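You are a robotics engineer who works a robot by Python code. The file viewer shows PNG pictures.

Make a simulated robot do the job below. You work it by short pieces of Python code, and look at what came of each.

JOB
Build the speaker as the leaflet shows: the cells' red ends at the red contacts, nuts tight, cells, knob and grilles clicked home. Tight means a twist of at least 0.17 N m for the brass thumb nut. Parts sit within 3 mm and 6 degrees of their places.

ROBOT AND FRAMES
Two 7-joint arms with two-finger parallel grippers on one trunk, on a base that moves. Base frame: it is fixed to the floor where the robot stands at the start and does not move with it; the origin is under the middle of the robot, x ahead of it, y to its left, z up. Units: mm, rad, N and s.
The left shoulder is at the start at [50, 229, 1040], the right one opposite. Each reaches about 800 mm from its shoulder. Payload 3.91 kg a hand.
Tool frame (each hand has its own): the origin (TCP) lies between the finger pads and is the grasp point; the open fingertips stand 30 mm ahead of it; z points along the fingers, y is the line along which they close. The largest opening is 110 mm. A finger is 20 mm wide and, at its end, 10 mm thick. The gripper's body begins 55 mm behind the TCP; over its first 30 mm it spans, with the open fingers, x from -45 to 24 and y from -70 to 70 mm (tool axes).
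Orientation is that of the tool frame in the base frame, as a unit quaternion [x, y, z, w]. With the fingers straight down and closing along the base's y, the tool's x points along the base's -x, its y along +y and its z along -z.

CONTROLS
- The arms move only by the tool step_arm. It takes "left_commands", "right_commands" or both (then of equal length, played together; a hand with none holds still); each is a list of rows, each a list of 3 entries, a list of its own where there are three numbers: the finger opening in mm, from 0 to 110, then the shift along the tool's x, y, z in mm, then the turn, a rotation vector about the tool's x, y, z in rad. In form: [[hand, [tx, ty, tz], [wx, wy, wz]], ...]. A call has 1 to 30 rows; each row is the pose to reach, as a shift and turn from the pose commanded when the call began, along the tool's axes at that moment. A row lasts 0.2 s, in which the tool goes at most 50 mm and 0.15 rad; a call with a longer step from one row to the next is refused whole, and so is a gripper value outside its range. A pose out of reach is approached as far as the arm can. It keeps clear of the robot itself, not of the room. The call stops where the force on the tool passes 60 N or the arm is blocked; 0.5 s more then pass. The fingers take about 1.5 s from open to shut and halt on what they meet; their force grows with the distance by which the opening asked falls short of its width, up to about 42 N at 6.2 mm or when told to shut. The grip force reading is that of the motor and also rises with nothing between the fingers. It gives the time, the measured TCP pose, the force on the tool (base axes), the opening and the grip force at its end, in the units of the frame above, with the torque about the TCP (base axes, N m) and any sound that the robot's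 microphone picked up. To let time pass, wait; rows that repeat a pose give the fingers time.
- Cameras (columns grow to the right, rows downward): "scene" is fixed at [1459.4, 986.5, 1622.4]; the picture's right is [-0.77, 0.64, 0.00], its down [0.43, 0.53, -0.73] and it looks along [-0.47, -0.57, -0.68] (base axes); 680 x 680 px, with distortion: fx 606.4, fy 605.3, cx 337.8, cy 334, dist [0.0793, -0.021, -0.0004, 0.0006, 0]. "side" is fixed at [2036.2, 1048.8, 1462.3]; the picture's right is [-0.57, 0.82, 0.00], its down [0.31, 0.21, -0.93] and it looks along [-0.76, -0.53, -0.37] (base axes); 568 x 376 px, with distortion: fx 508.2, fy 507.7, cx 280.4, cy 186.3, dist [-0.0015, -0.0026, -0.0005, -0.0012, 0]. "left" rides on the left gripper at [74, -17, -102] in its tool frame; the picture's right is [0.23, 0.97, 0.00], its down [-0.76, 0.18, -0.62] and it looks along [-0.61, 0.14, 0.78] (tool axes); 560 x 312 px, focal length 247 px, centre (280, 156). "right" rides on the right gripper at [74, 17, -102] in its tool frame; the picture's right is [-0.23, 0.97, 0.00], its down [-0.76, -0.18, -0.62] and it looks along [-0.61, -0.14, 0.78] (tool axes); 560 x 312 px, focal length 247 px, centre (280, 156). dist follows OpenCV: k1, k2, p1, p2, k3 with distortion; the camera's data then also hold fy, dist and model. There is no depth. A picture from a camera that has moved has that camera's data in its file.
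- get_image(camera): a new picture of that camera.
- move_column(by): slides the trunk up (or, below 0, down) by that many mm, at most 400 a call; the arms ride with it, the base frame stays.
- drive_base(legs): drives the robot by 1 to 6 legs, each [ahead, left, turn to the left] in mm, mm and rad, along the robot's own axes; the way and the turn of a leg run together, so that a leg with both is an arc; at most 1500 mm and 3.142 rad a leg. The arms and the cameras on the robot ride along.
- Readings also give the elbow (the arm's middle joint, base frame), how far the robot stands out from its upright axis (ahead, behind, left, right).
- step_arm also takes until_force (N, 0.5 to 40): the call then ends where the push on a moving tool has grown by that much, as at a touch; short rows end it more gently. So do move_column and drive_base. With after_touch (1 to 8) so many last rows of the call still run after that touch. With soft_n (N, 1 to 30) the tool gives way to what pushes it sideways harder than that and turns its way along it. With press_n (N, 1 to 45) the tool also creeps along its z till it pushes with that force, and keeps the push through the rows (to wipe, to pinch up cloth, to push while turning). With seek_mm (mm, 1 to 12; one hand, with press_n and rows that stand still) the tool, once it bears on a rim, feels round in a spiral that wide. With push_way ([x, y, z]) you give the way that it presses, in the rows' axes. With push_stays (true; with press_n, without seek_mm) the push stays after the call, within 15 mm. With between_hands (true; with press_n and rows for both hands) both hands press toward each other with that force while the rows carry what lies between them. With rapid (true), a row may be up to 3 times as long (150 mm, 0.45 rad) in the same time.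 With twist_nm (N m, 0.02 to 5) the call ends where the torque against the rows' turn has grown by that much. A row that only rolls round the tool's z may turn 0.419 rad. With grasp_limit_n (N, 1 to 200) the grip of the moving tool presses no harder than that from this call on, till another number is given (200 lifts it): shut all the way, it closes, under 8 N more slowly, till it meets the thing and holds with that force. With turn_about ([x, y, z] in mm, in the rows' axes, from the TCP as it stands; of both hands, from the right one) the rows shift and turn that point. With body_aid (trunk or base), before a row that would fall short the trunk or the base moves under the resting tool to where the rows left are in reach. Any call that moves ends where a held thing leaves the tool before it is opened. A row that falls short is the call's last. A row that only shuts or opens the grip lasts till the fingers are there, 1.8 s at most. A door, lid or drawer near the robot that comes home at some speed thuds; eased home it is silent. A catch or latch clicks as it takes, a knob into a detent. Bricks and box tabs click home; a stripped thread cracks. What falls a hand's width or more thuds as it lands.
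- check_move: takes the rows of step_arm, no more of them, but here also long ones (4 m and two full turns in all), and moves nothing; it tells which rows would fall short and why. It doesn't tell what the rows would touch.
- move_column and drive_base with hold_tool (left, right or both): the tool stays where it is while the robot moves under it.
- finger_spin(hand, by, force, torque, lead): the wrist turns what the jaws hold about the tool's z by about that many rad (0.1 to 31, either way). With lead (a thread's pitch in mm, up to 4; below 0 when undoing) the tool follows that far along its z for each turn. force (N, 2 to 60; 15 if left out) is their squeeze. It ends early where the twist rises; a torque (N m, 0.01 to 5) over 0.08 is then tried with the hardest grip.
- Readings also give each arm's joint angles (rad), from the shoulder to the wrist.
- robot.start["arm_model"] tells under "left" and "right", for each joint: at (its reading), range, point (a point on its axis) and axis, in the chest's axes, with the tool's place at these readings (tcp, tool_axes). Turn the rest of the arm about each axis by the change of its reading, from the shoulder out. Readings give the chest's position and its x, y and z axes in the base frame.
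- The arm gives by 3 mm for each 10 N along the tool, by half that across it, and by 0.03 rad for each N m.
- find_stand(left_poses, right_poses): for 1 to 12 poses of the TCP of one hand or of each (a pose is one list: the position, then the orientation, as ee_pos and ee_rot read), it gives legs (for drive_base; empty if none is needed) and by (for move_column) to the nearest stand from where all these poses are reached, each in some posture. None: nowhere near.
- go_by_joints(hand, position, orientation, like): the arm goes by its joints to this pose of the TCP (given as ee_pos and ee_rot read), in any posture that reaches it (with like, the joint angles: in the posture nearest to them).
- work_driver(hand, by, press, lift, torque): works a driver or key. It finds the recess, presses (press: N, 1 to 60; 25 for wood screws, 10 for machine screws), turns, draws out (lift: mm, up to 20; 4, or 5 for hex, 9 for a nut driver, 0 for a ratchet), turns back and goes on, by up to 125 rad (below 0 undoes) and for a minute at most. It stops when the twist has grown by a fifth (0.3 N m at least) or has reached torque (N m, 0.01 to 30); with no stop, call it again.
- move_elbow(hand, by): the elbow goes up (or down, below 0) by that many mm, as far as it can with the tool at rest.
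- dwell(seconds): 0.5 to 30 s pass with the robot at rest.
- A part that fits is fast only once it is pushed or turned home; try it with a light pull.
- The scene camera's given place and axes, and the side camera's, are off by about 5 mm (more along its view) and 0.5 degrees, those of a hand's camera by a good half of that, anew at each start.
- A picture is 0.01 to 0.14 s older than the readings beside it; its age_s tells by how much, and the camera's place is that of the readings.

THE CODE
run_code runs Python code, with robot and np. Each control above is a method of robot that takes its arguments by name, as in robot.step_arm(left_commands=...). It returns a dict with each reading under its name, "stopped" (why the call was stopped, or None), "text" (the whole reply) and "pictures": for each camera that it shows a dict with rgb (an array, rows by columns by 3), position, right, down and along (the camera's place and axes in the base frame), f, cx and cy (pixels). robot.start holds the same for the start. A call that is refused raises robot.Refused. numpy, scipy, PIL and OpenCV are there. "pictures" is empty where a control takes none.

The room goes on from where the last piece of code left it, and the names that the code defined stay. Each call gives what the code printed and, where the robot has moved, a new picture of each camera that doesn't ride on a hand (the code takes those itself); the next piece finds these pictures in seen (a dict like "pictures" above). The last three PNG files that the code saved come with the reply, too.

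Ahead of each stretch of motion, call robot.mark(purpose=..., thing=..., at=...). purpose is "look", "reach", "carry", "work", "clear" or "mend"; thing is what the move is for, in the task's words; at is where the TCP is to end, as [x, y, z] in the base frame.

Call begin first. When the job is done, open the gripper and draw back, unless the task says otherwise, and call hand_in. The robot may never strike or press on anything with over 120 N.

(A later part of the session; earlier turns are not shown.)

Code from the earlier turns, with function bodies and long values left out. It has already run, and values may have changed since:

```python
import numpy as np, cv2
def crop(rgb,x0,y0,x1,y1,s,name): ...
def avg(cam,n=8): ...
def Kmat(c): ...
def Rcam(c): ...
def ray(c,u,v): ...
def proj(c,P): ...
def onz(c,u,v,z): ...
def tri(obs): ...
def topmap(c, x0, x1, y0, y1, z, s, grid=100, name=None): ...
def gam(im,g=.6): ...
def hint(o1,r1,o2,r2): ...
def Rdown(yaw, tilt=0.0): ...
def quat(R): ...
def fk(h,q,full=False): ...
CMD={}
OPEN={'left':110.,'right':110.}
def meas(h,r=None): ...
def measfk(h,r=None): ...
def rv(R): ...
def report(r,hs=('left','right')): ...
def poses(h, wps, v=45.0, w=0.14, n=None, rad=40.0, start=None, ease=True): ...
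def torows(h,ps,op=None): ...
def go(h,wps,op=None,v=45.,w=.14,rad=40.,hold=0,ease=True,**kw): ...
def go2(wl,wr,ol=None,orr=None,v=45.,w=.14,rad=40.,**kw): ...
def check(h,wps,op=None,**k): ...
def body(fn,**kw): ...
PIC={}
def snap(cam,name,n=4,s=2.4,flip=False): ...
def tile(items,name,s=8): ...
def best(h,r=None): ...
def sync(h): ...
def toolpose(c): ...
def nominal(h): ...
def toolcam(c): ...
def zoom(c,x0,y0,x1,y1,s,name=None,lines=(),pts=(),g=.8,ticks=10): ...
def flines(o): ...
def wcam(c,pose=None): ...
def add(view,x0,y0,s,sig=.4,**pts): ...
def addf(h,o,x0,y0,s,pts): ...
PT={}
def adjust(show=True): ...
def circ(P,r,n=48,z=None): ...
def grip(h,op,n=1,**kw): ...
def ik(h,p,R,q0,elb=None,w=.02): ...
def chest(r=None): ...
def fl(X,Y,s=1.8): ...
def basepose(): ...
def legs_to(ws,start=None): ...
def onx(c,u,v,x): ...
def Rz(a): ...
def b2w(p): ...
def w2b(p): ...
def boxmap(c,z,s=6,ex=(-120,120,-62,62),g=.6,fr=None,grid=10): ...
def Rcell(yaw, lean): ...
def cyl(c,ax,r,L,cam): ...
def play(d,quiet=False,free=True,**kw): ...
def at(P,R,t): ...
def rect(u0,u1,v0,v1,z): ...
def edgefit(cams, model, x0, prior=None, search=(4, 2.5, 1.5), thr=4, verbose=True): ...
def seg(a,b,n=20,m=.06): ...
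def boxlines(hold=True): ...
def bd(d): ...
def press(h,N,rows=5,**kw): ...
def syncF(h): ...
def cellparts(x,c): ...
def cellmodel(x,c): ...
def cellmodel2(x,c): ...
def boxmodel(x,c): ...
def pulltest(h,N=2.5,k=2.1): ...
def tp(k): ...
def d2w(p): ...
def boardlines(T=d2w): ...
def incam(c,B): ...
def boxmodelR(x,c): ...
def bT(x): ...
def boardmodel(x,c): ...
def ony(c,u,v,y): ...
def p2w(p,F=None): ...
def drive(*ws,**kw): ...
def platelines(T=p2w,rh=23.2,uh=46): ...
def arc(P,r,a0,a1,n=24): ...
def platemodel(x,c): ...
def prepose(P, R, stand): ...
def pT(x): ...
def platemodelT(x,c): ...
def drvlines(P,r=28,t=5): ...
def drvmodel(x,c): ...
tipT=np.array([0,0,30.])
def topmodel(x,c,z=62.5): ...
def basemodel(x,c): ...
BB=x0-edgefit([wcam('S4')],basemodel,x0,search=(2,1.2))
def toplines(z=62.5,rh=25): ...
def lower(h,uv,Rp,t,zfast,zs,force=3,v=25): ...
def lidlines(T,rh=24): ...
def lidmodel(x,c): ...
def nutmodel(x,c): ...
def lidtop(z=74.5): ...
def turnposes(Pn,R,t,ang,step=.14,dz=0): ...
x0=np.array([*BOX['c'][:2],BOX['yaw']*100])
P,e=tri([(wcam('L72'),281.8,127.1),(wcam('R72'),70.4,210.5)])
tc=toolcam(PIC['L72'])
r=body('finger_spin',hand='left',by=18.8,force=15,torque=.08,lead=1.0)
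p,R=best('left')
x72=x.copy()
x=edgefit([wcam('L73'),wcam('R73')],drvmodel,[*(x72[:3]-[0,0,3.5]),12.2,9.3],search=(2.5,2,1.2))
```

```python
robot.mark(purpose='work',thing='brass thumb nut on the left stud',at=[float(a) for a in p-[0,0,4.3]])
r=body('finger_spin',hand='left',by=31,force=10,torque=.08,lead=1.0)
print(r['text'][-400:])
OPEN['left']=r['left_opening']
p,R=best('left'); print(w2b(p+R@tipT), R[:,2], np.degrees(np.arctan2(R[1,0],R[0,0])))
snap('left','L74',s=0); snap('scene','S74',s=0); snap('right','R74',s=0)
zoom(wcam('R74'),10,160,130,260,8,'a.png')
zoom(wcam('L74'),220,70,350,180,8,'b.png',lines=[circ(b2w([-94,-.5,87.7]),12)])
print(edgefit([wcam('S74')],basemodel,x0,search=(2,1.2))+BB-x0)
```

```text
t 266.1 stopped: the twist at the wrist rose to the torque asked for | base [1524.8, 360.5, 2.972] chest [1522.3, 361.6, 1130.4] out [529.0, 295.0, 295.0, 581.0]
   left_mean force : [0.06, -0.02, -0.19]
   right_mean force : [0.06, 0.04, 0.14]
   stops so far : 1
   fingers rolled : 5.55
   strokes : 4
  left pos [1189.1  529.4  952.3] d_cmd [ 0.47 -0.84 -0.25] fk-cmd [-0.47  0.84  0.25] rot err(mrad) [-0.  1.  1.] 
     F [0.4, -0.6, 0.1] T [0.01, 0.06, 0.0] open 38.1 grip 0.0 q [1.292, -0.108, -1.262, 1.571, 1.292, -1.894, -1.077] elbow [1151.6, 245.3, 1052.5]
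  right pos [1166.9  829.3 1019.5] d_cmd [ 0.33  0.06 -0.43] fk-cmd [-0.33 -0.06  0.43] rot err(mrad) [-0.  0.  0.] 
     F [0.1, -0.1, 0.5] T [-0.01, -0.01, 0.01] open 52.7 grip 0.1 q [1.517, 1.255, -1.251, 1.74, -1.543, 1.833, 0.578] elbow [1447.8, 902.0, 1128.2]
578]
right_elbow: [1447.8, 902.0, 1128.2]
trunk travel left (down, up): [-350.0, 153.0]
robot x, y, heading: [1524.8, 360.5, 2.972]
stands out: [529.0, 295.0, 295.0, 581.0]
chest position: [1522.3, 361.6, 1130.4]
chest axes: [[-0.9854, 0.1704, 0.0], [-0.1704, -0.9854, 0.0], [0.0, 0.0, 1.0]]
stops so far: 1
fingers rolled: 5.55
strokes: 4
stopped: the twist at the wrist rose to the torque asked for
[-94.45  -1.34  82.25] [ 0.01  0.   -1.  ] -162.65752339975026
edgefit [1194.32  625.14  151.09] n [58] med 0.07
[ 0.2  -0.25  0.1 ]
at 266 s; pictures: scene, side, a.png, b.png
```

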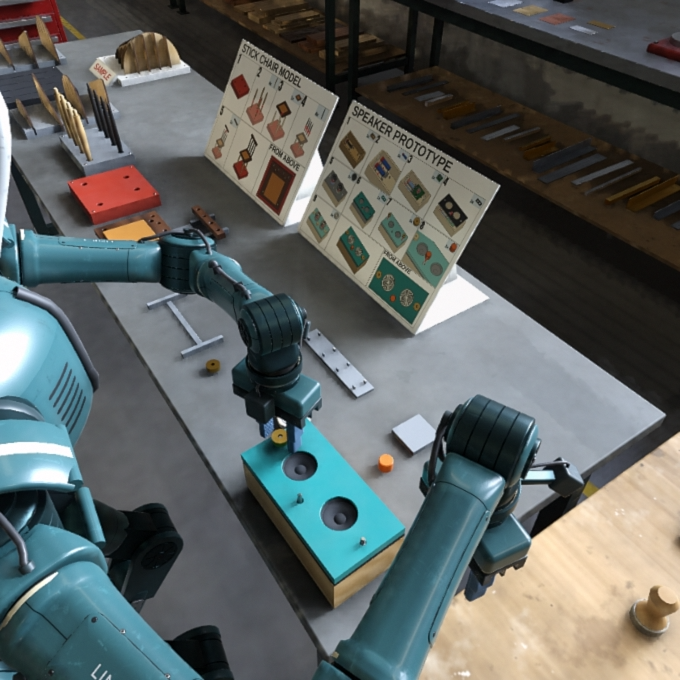

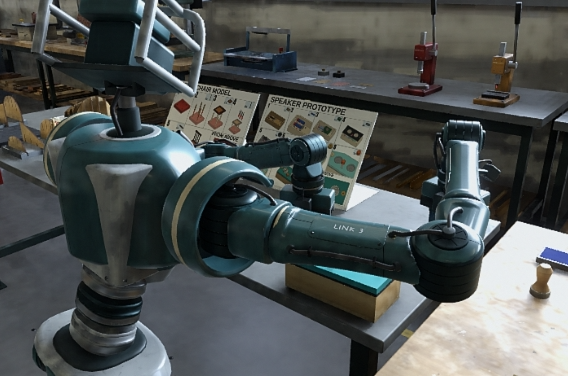

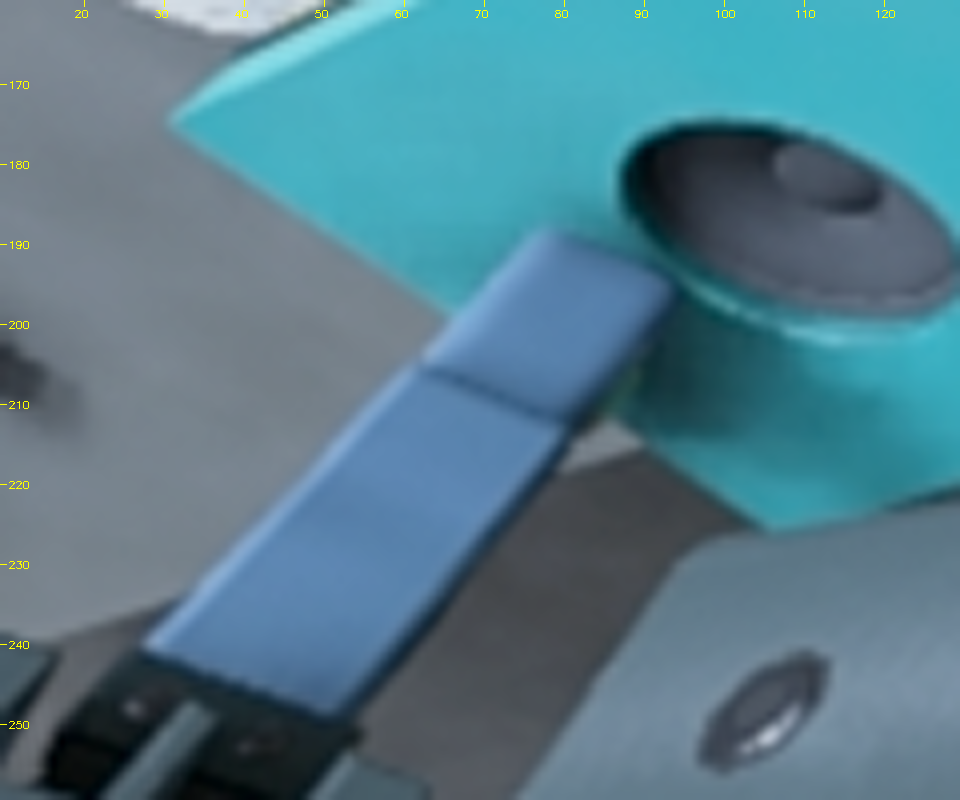

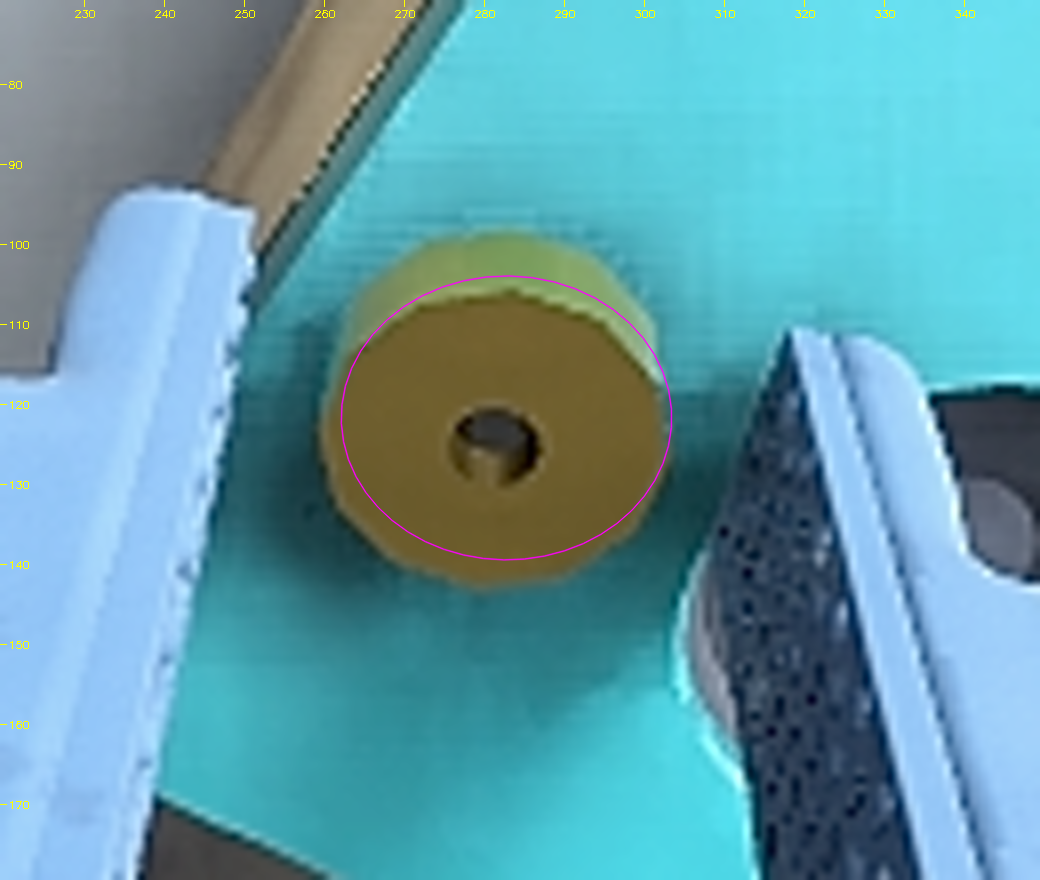

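```python
x=edgefit([wcam('L74'),wcam('S74')],drvmodel,[*b2w([-94,-.5,91]),12.2,9.3],search=(2.5,2,1.2),prior=[3,3,3,.3,.3]); print(w2b(x[:3]),R.T@(x[:3]-p))
x=edgefit([wcam('L74')],drvmodel,[*b2w([-94,-.5,91]),12.18,9.3],search=(2.5,2,1.2),prior=[30,30,30,.001,.3]); print(w2b(x[:3]),R.T@(x[:3]-p))
c=wcam('S74')
zoom(c,250,410,320,470,14,'a.png',g=.6)
zoom(c,190,345,240,390,18,'b.png',g=.6)
print(list(PIC.keys())[-40:])
```

```text
edgefit [1188.86  530.25  930.63   12.32    9.3 ] n [44, 26] med 0.17
[-94.46  -1.17  90.33] [ 0.06  0.02 21.92]
edgefit [1188.1   529.77  932.1    12.18    9.28] n [44] med 0.09
[-94.98  -0.44  91.8 ] [ 0.91 -0.21 20.44]
['D6', 'R34', 'S6', 'R35', 'R36', 'R37', 'R38', 'S7', 'R39', 'L11', 'S8', 'D8', 'R40', 'R41', 'R42', 'R43', 'R44', 'D9', 'R45', 'L12', 'L13', 'S9', 'R46', 'L14', 'S10', 'L70', 'S70', 'R70', 'L71', 'S71', 'R71', 'L72', 'S72', 'R72', 'L73', 'S73', 'R73', 'L74', 'S74', 'R74']
at 266 s; pictures: a.png, b.png
```

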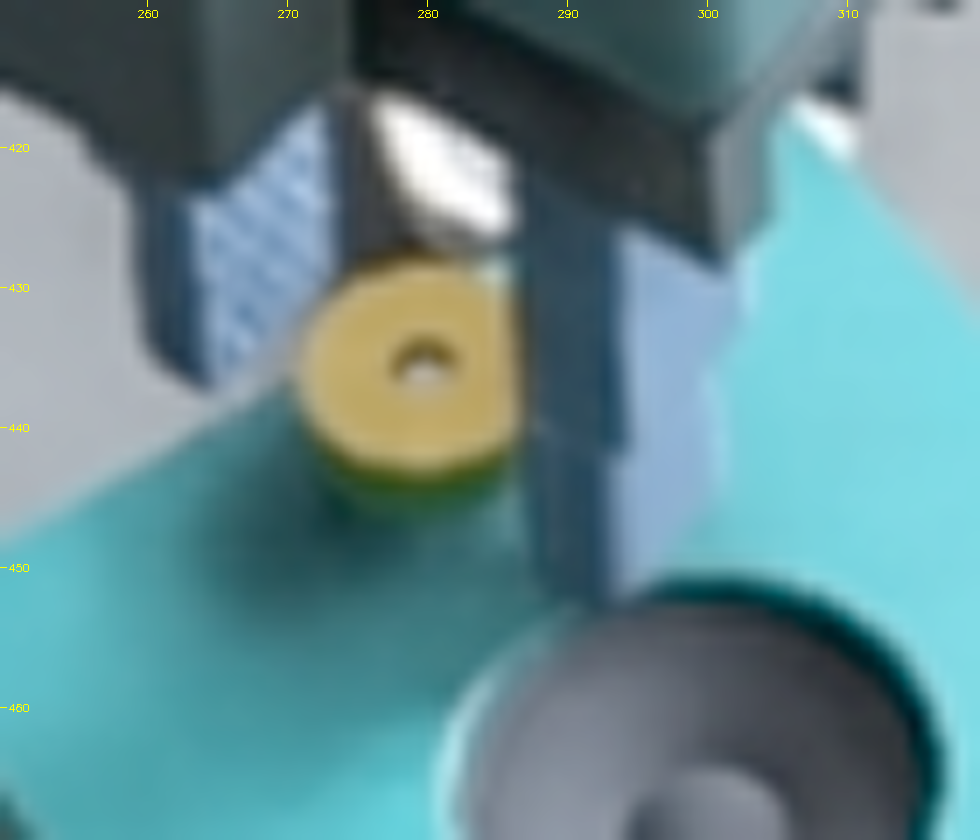

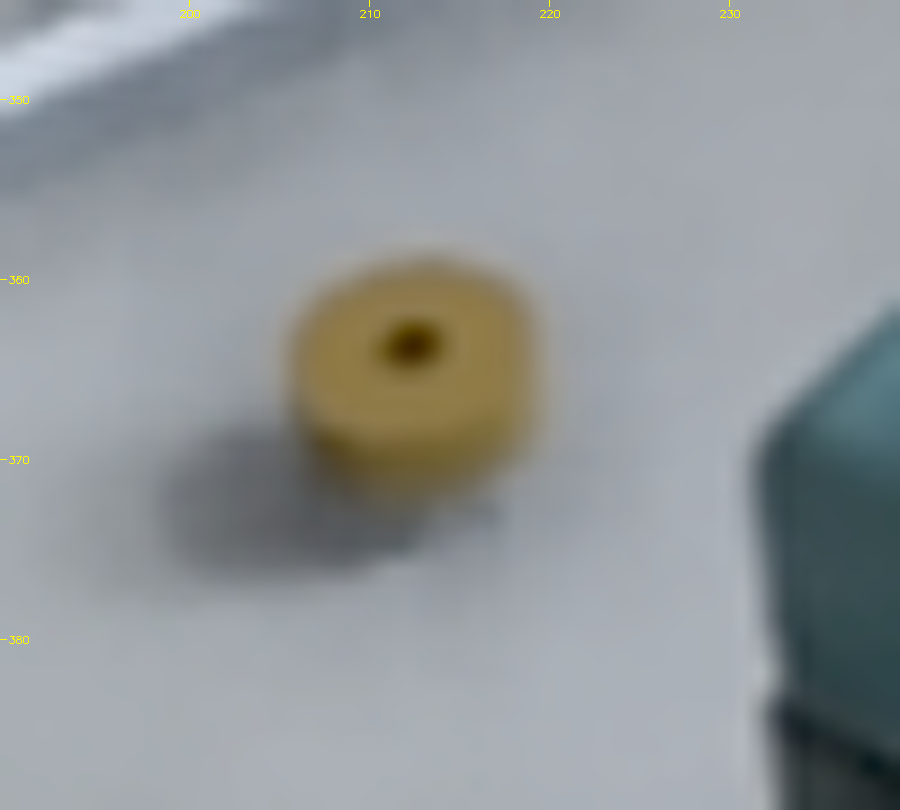

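```python
robot.mark(purpose='work',thing='brass thumb nut on the left stud',at=[float(a) for a in p])
r=grip('left',0,grasp_limit_n=30)
p0,R0=CMD['left']
ps=[(p0,Rz(-a)@R0) for a in (.04,.09,.14,.19,.24,.24,.24)]
r=play({'left':(ps,None)},twist_nm=.22,free=False)
snap('scene','S75',s=0); print(edgefit([wcam('S75')],basemodel,x0,search=(2,1.2))+BB-x0)
```

```text
t 267.1 stopped: None | base [1524.8, 360.5, 2.972] chest [1522.3, 361.6, 1130.4] out [529.0, 295.0, 295.0, 581.0]
   left_mean force : [0.1, 0.05, 0.11]
   right_mean force : [0.0, 0.13, 0.12]
   left joints allow a turn about the tool's z of : [1.92, -4.014]
   stops so far : 1
  left pos [1189.1  529.4  952.3] d_cmd [ 0.47 -0.84 -0.25] fk-cmd [-0.35  0.65 -0.33] rot err(mrad) [-0.  1.  1.] 
     F [1.1, 0.8, 0.3] T [-0.02, 0.01, 0.02] open 22.3 grip 27.2 q [1.292, -0.108, -1.264, 1.571, 1.292, -1.894, -1.077] elbow [1151.6, 245.3, 1052.5]
t 270.2 stopped: None | base [1524.8, 360.5, 2.972] chest [1522.3, 361.6, 1130.7] out [529.0, 295.0, 295.0, 581.0]
   left_mean force : [0.03, 0.04, 0.18]
   right_mean force : [-0.13, 0.45, 0.11]
   left joints allow a turn about the tool's z of : [1.571, -4.363]
   stops so far : 1
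  left pos [1189.1  529.4  952.3] d_cmd [ 0.47 -0.84 -0.25] fk-cmd [-0.47  0.89  0.22] rot err(mrad) [ 1. -1.  3.] 
     F [-0.1, 0.3, -0.3] T [-0.01, 0.01, 0.09] open 22.2 grip 26.8 q [1.426, -0.077, -1.393, 1.569, 1.436, -1.758, -1.283] elbow [1139.7, 237.4, 1090.2]
edgefit [1194.37  625.14  151.07] n [58] med 0.07
[ 0.24 -0.26  0.07]
at 270 s; pictures: scene, side
```

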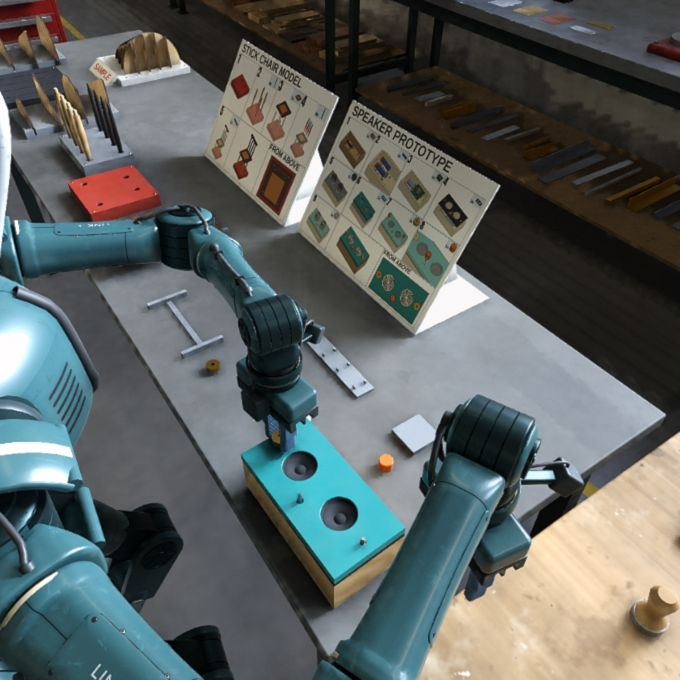

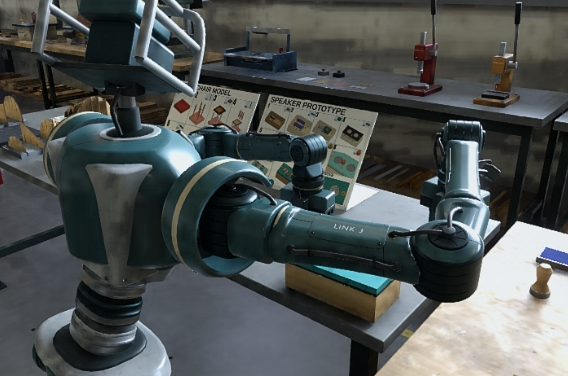

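```python
def torq(h,n=12):
    T=[];F=[]
    for i in range(n):
        r=robot.get_image(camera='side')
        if h+'_ft_torque' not in r: return None
        T.append(r[h+'_ft_torque']);F.append(r[h+'_force'])
    return np.mean(F,0),np.mean(T,0),np.std(T,0)
print(torq('left'))
p0,R0=CMD['left']
ps=[(p0,Rz(-a)@R0) for a in list(np.arange(.08,1.21,.08))+[1.2,1.2]]
r=play({'left':(ps,None)},twist_nm=.15,press_n=10)
print(torq('left'))
p,R=best('left'); print(w2b(p+R@tipT), np.degrees(np.arctan2(R[1,0],R[0,0])))
snap('scene','S75',s=0); print(edgefit([wcam('S75')],basemodel,x0,search=(2,1.2))+BB-x0)
snap('right','R75',s=0); zoom(wcam('R75'),10,160,130,260,8,'a.png')
```

```text
None
t 271.9 stopped: stopped in row 4 (left hand): the torque grew by the amount asked; the commanded pose is now the measured one | base [1524.8, 360.5, 2.972] chest [1522.4, 361.6, 1130.5] out [529.0, 295.0, 295.0, 581.0]
   left joints allow a turn about the tool's z of : [1.396, -4.538]
   stops so far : 1
   stopped in row 4 (left hand) : the torque grew by the amount asked; the commanded pose is now the measured one
  left pos [1189.1  529.4  952.2] d_cmd [ 0.47 -0.84 -0.35] fk-cmd [-0.39  1.32 -0.04] rot err(mrad) [  2.  -1. 979.] 
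     F [-0.4, -0.4, 1.0] T [-0.03, 0.0, -0.14] open 22.2 grip 27.4 q [1.431, -0.077, -1.398, 1.567, 1.442, -1.752, -1.506] elbow [1141.5, 237.9, 1090.1]
None
[-94.31  -1.35  82.06] 170.97042215363433
edgefit [1194.36  625.09  151.06] n [58] med 0.07
[ 0.23 -0.3   0.06]
at 272 s; pictures: scene, side, a.png
```

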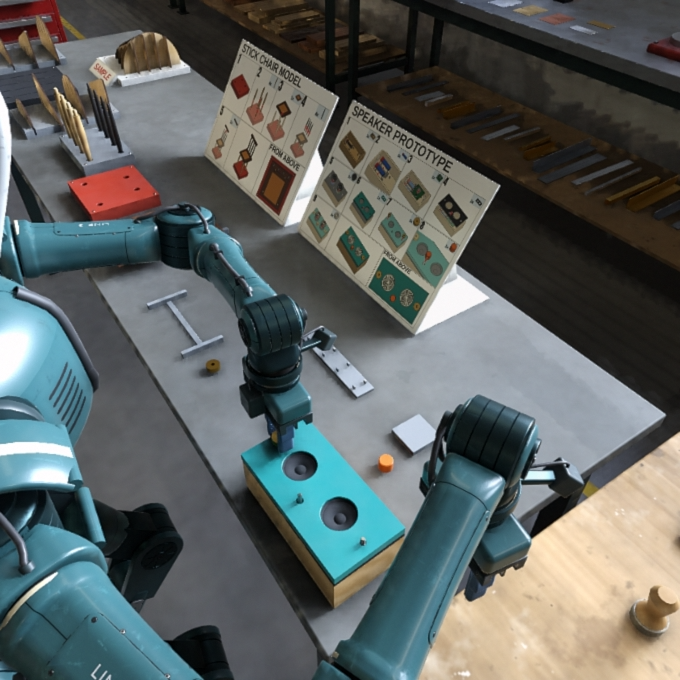

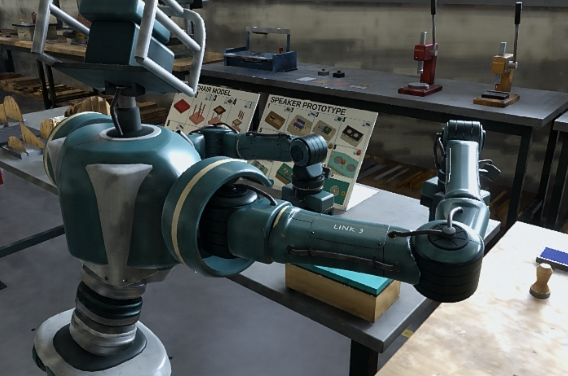

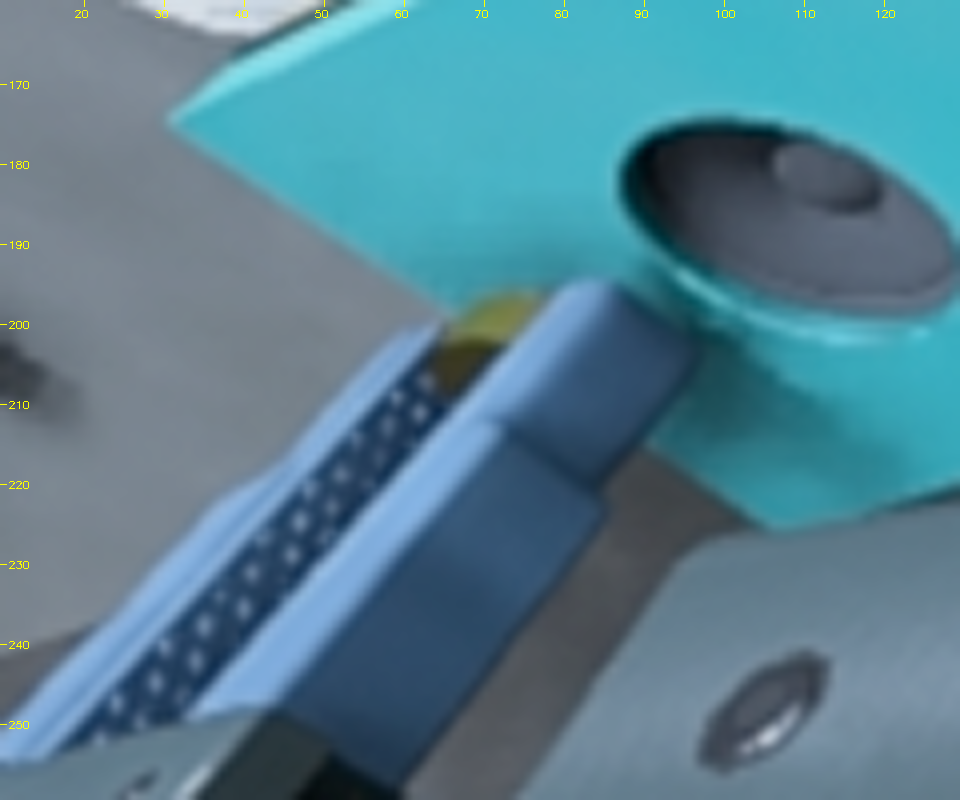

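```python
def holemodel(x,c):
    P=x[:3]; d=np.array(c['position'])-P; a=np.degrees(np.arctan2(d[1],d[0]))
    return [arc(P,x[3],a-85,a+85,30)]
for nm in ('L71','L73','L74'):
    c=wcam(nm); zoom(c,0,0,560,312,2.4,nm+'.png',lines=[circ(b2w([-45,0,75]),24.5),circ(b2w([45,0,75]),24.5),circ(b2w([94,0,75]),4),circ(b2w([94,0,88]),2),circ(b2w([0,-29.6,75]),5)]+list(lidtop() if isinstance(lidtop(),list) else [lidtop()]),ticks=20)
```

```text
at 272 s; pictures: L71.png, L73.png, L74.png
```

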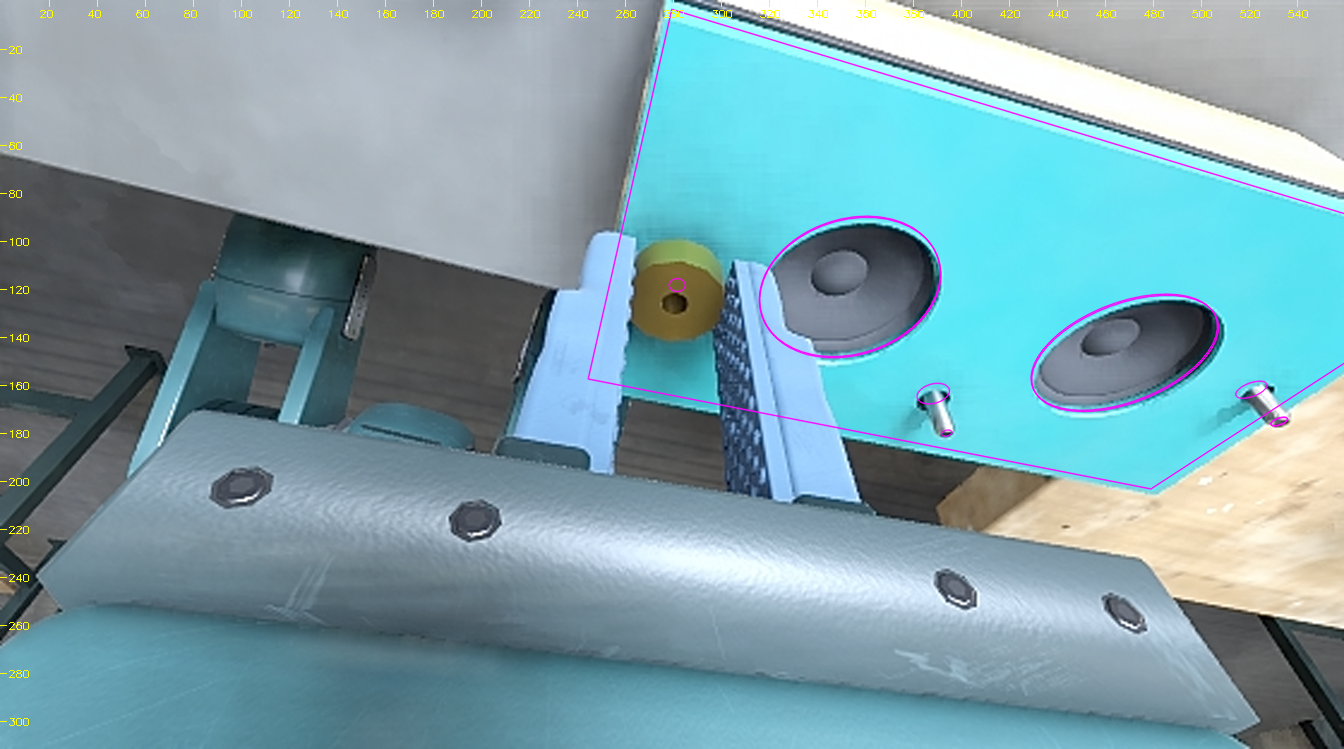

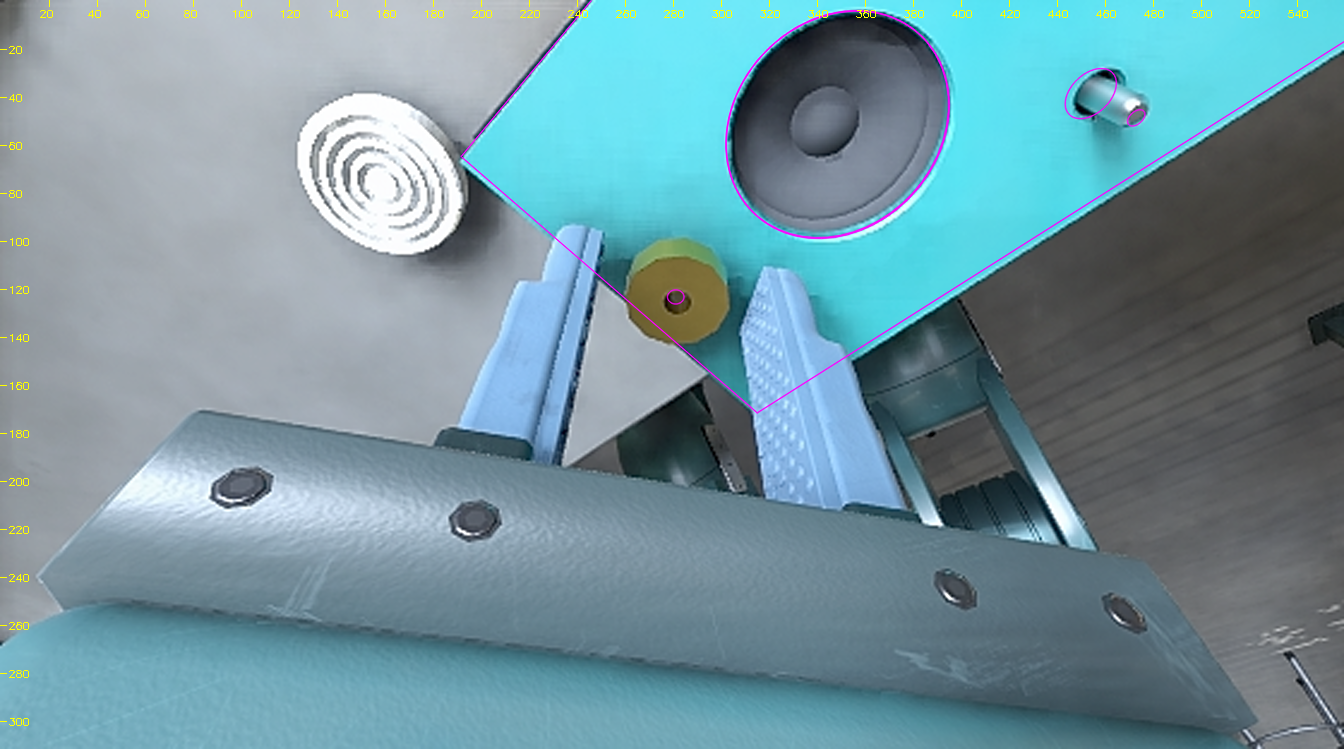

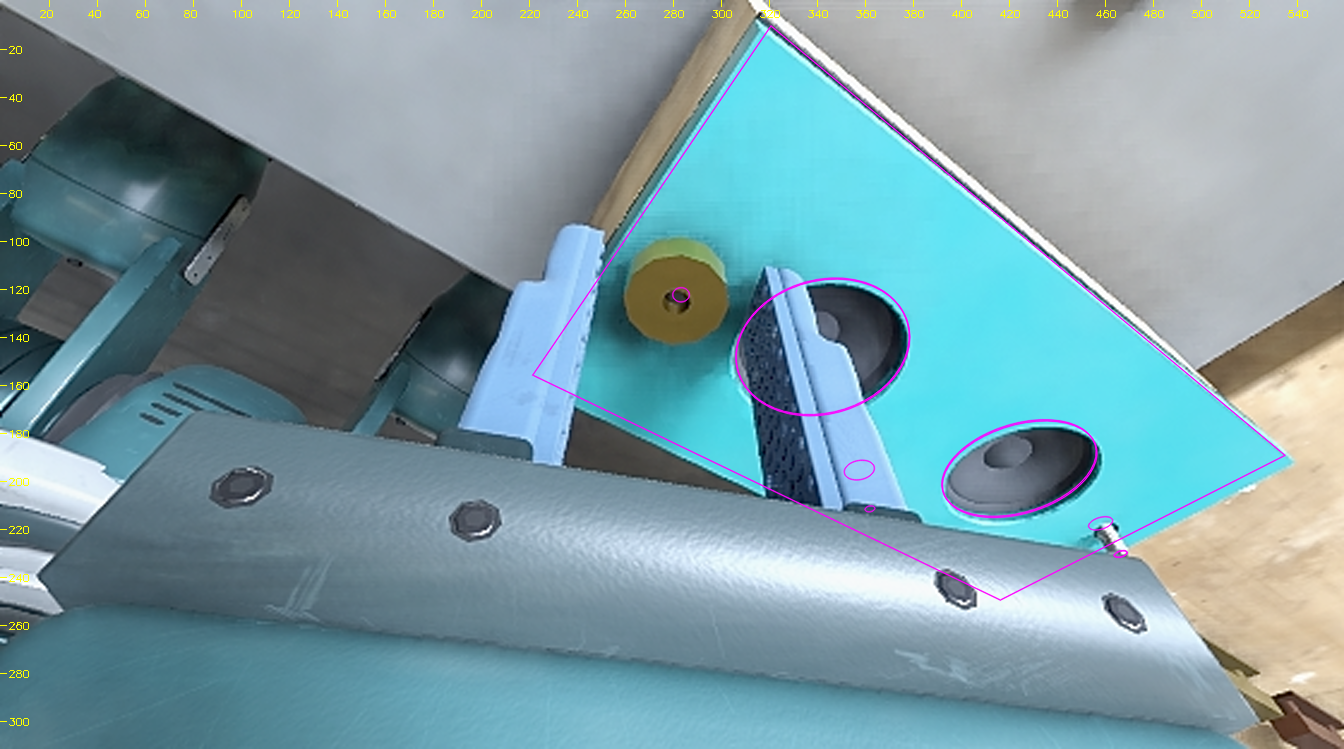

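```python
def lidm(x,c):
    u0,v0,yw,z,a,b,rh,tu,tv=x; cp=w2b(np.array(c['position'])); L=[]
    def T(l):
        l=np.array(l,float); l=l@Rz(yw/100).T+[u0,v0,z]; l[:,2]+=l[:,0]*tu/100+l[:,1]*tv/100; return b2w(l)
    s=np.linspace(-.92,.92,30)[:,None]
    for sg in (-1,1):
        if sg*cp[1]<40: L.append(T(s*[a,0,0]+[0,sg*b,0]))
        if sg*cp[0]<95: L.append(T(s[::2]*[0,b,0]+[sg*a,0,0]))
        d=cp-[sg*45,0,0]; an=np.degrees(np.arctan2(d[1],d[0])); L.append(T(arc(np.array([sg*45.,0,0]),rh,an-75,an+75,24)))
    return L
cams=[wcam(n) for n in ('L70','L71','L72','L73','L74','R72','S74')]
xl=edgefit(cams,lidm,[0,0,0,77.5,110,55,24.5,0,0],search=(2.5,1.5,1.0))
xl2=edgefit(cams[:5],lidm,xl,search=(1.5,1.0))
for nm in ('L71','L73'):
    c=wcam(nm); zoom(c,200,0,560,220,3.6,nm+'.png',lines=lidm(xl,c),ticks=20)
```

```text
edgefit [ -0.27  -0.34   1.03  77.6  109.16  55.08  24.63   0.18  -0.62] n [47, 82, 25, 26, 67, 65, 86] med 0.23
edgefit [ -0.18  -0.24   0.96  77.28 109.51  55.68  24.51   0.27  -0.28] n [47, 81, 22, 27, 68] med 0.23
at 272 s; pictures: L71.png, L73.png
```

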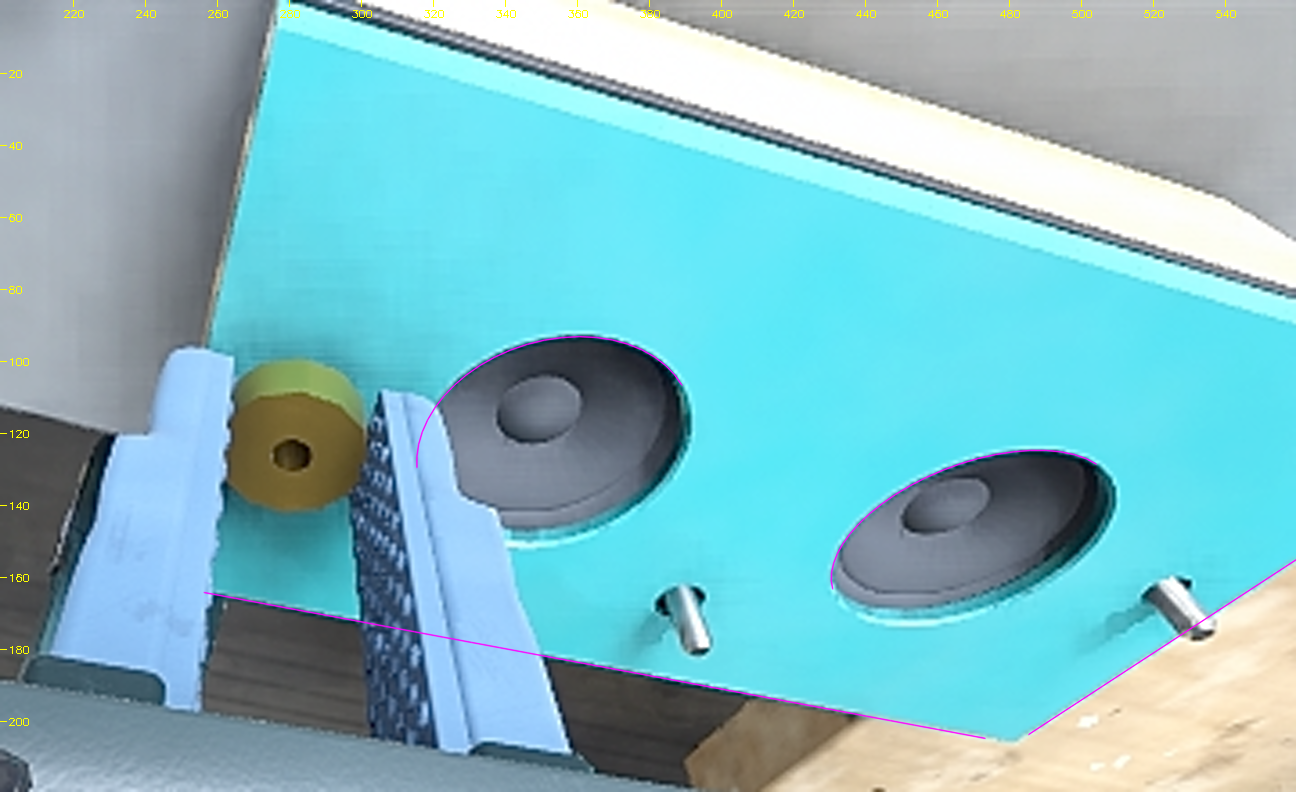

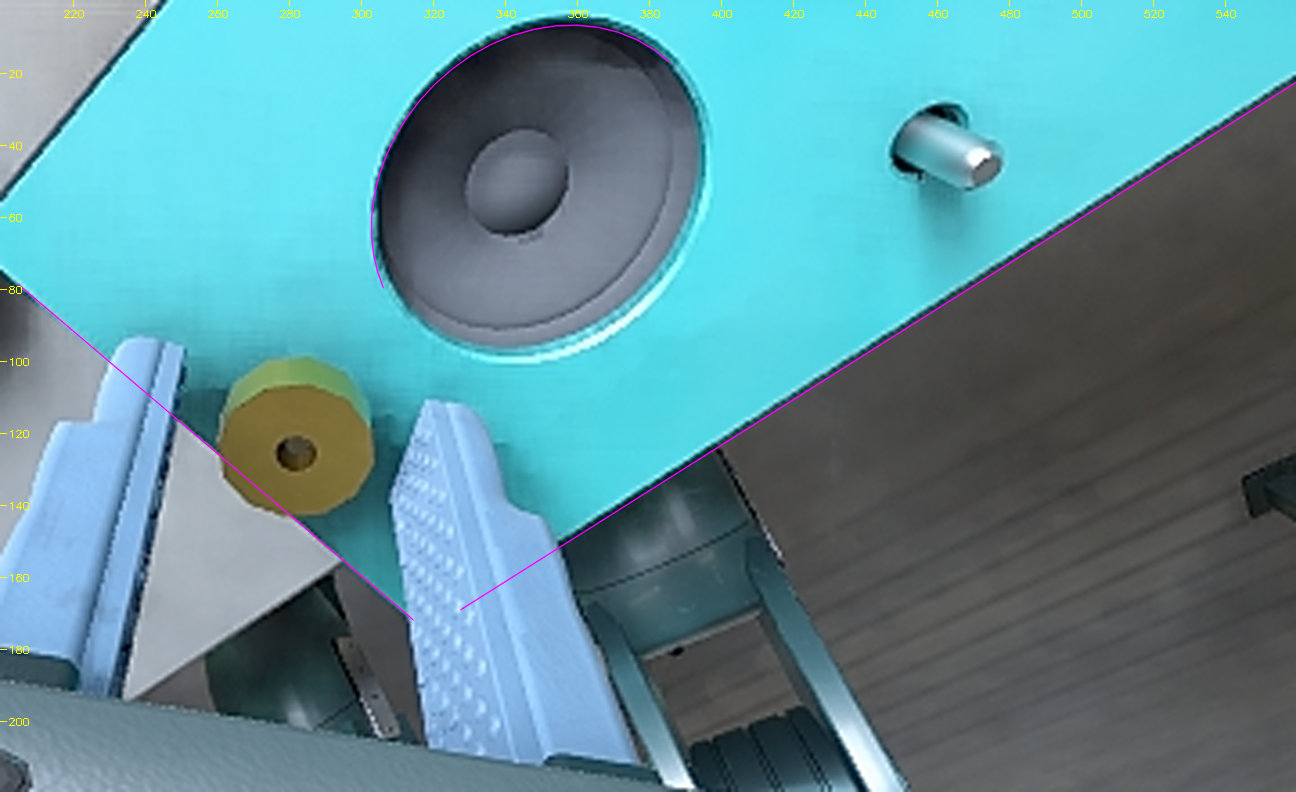

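```python
p0,R0=CMD['left']
ps=[(p0,Rz(-a)@R0) for a in (.01,.02,.04,.06,.08,.10,.10,.10)]
r=play({'left':(ps,None)},press_n=8)
p,R=best('left'); print(w2b(p+R@tipT), np.degrees(np.arctan2(R[1,0],R[0,0])))
snap('scene','S76',s=0); print(edgefit([wcam('S76')],basemodel,x0,search=(2,1.2))+BB-x0)
```

```text
t 273.9 stopped: None | base [1524.8, 360.5, 2.972] chest [1522.6, 361.3, 1130.7] out [528.0, 295.0, 295.0, 581.0]
   left_mean force : [-0.26, -1.1, 7.8]
   right_mean force : [0.29, 0.25, 0.17]
   left joints allow a turn about the tool's z of : [1.396, -4.538]
   stops so far : 1
  left pos [1189.2  529.3  952.1] d_cmd [ 0.53 -1.18 -0.25] fk-cmd [-0.57  0.47  0.26] rot err(mrad) [ 3.  4. 17.] 
     F [-0.1, -1.5, 5.6] T [-0.06, 0.08, 0.17] open 22.2 grip 27.0 q [1.433, -0.075, -1.401, 1.571, 1.44, -1.749, -1.588] elbow [1141.5, 237.9, 1090.1]
[-94.62  -1.21  82.06] 166.20796382787393
edgefit [1194.36  625.13  151.06] n [55] med 0.06
[ 0.23 -0.26  0.06]
at 274 s; pictures: scene, side
```

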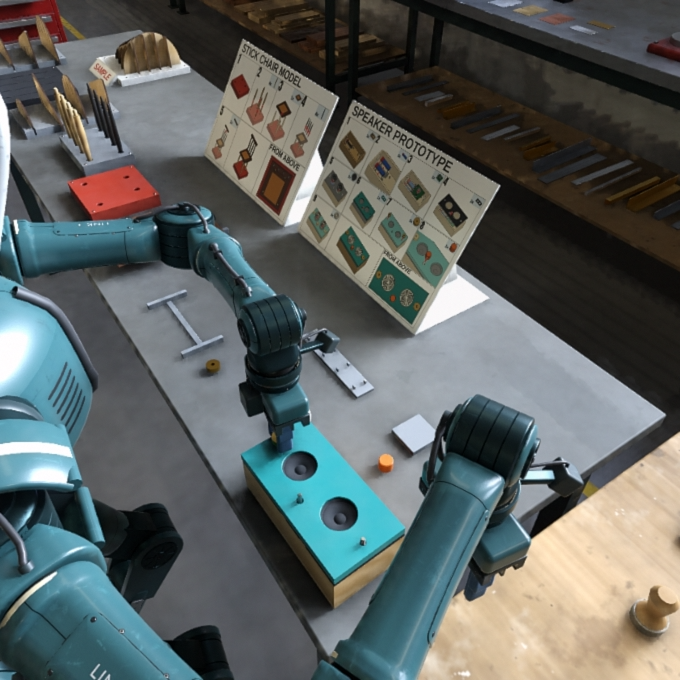

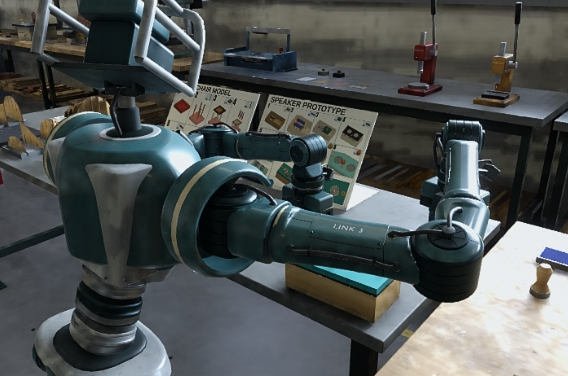

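```python
p0,R0=CMD['left']
ps=[(p0,Rz(-a)@R0) for a in (.04,.09,.14,.18,.21,.21,.21)]
r=play({'left':(ps,None)},press_n=8)
p,R=best('left'); print(w2b(p+R@tipT), np.degrees(np.arctan2(R[1,0],R[0,0])))
snap('scene','S76',s=0); print(edgefit([wcam('S76')],basemodel,x0,search=(2,1.2))+BB-x0)
snap('left','L76',s=0); zoom(wcam('L76'),220,70,350,180,8,'b.png')
```

```text
t 275.4 stopped: None | base [1524.8, 360.5, 2.972] chest [1522.6, 361.3, 1130.7] out [528.0, 295.0, 295.0, 581.0]
   left_mean force : [-0.05, -1.34, 8.23]
   right_mean force : [-0.14, 0.58, -0.21]
   left joints allow a turn about the tool's z of : [1.047, -4.887]
   stops so far : 1
  left pos [1189.1  529.3  952. ] d_cmd [ 0.45 -0.82 -0.35] fk-cmd [-0.79  0.93 -0.15] rot err(mrad) [ 1. -2. -1.] 
     F [0.3, -1.5, 6.6] T [-0.04, -0.01, 0.28] open 22.3 grip 27.7 q [1.438, -0.075, -1.407, 1.569, 1.445, -1.744, -1.799] elbow [1139.1, 239.0, 1094.7]
[-94.62  -1.07  81.8 ] 154.11114721883342
edgefit [1194.37  625.14  151.06] n [52] med 0.07
[ 0.25 -0.25  0.07]
at 275 s; pictures: scene, side, b.png
```

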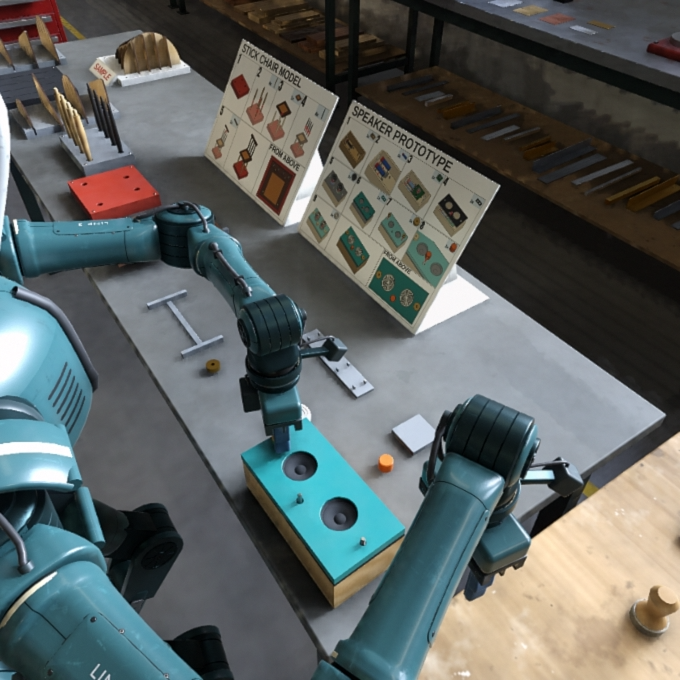

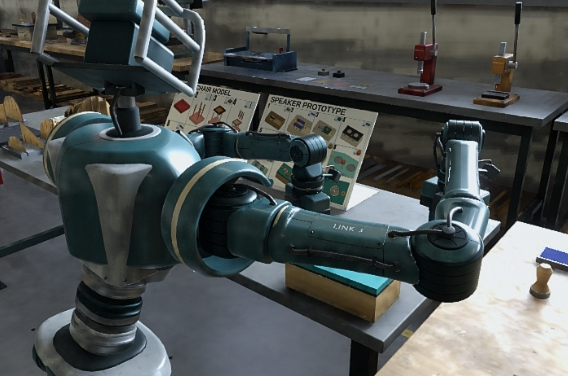

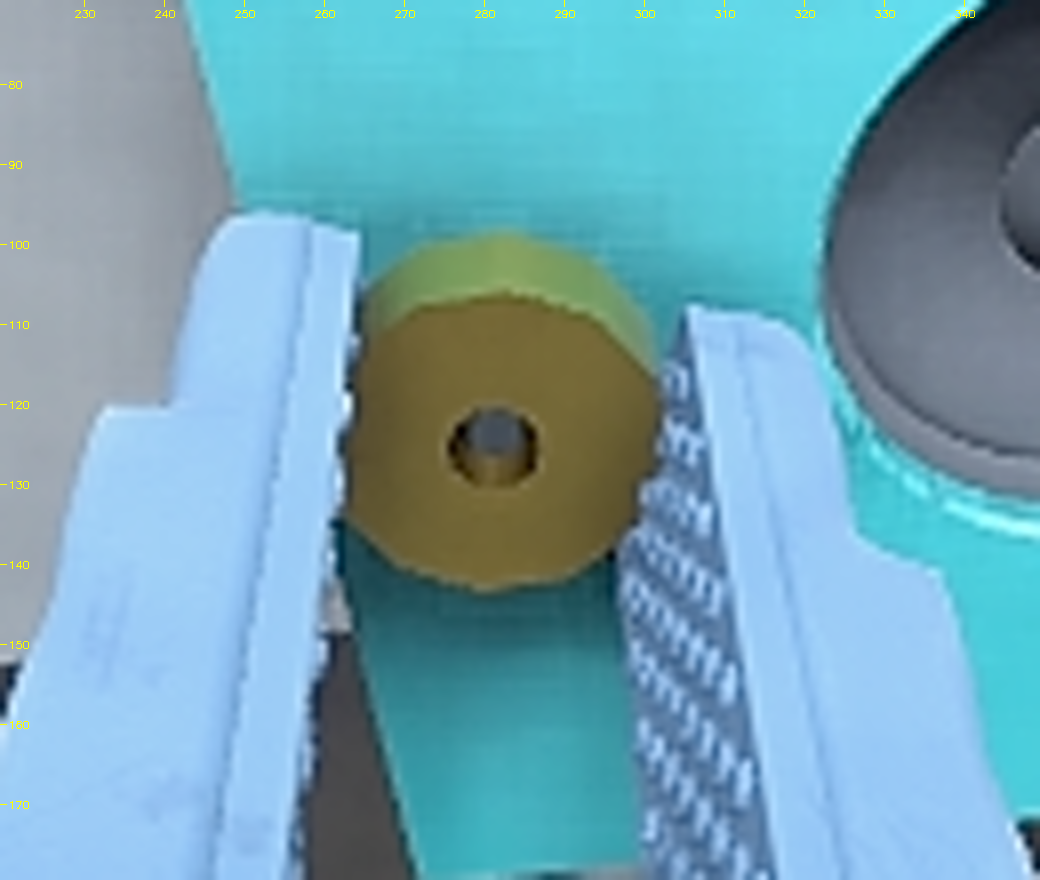

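```python
LIDZ=77.5
c=wcam('S76')
xn=edgefit([c],drvmodel,[*PT['nutA'],12.2,9.3],prior=[20,20,.01,.01,.01],search=(2,1.2)); print(xn[:3]-PT['nutA'])
for nm,uv,z in (('rack',(97,160),840),('sticks top',(97,85),990),('red',(115,195),860),('seat',(135,238),855),('leafL',(245,40),1080),('leafL2',(205,157),840),('leafR',(300,232),840)):
    print(nm,onz(c,*uv,z).round())
pm,Rm=best('left'); syncF('left'); print(CMD['left'][0]-pm)
Rl=CMD['left'][1]
rel=(pm+[0,0,.3],Rl)
pl=[rel,rel]+poses('left',[(pm+[0,0,75],None),([1085,0,1080],Rdown(np.radians(240)))],rad=50,start=rel)
Rr=Rdown(np.radians(210))
pr_=poses('right',[([1160,480,1015],Rdown(np.radians(195))),(PT['nutA']+[0,0,85],Rr)],rad=100)
print(len(pl),len(pr_))
pr_=[CMD['right']]*5+pr_
n=max(len(pl),len(pr_)); pl+= [pl[-1]]*(n-len(pl)); pr_+=[pr_[-1]]*(n-len(pr_))
print([int(np.linalg.norm((a[0]-b[0])[:2])) for a,b in zip(pl,pr_)])
ol=[0]+[40]*(n-1)
r=robot.check_move(left_commands=torows('left',pl,ol),right_commands=torows('right',pr_,40)); print(r['text'])
```

```text
edgefit [1157.67  277.84  852.94   12.2     9.3 ] n [40] med 0.09
[ 0.11  0.36 -0.  ]
rack [ 994. -570.  840.]
sticks top [ 914. -648.  990.]
red [1046. -342.  860.]
seat [1088. -157.  855.]
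leafL [ 572. -464. 1080.]
leafL2 [ 764. -413.  840.]
leafR [781.  31. 840.]
[-0.04  0.3  -3.03]
18 15
[299, 299, 299, 305, 331, 350, 350, 350, 350, 350, 350, 350, 351, 353, 356, 359, 349, 324, 299, 286]
every row is in reach
at 275 s; pictures: scene, side
```

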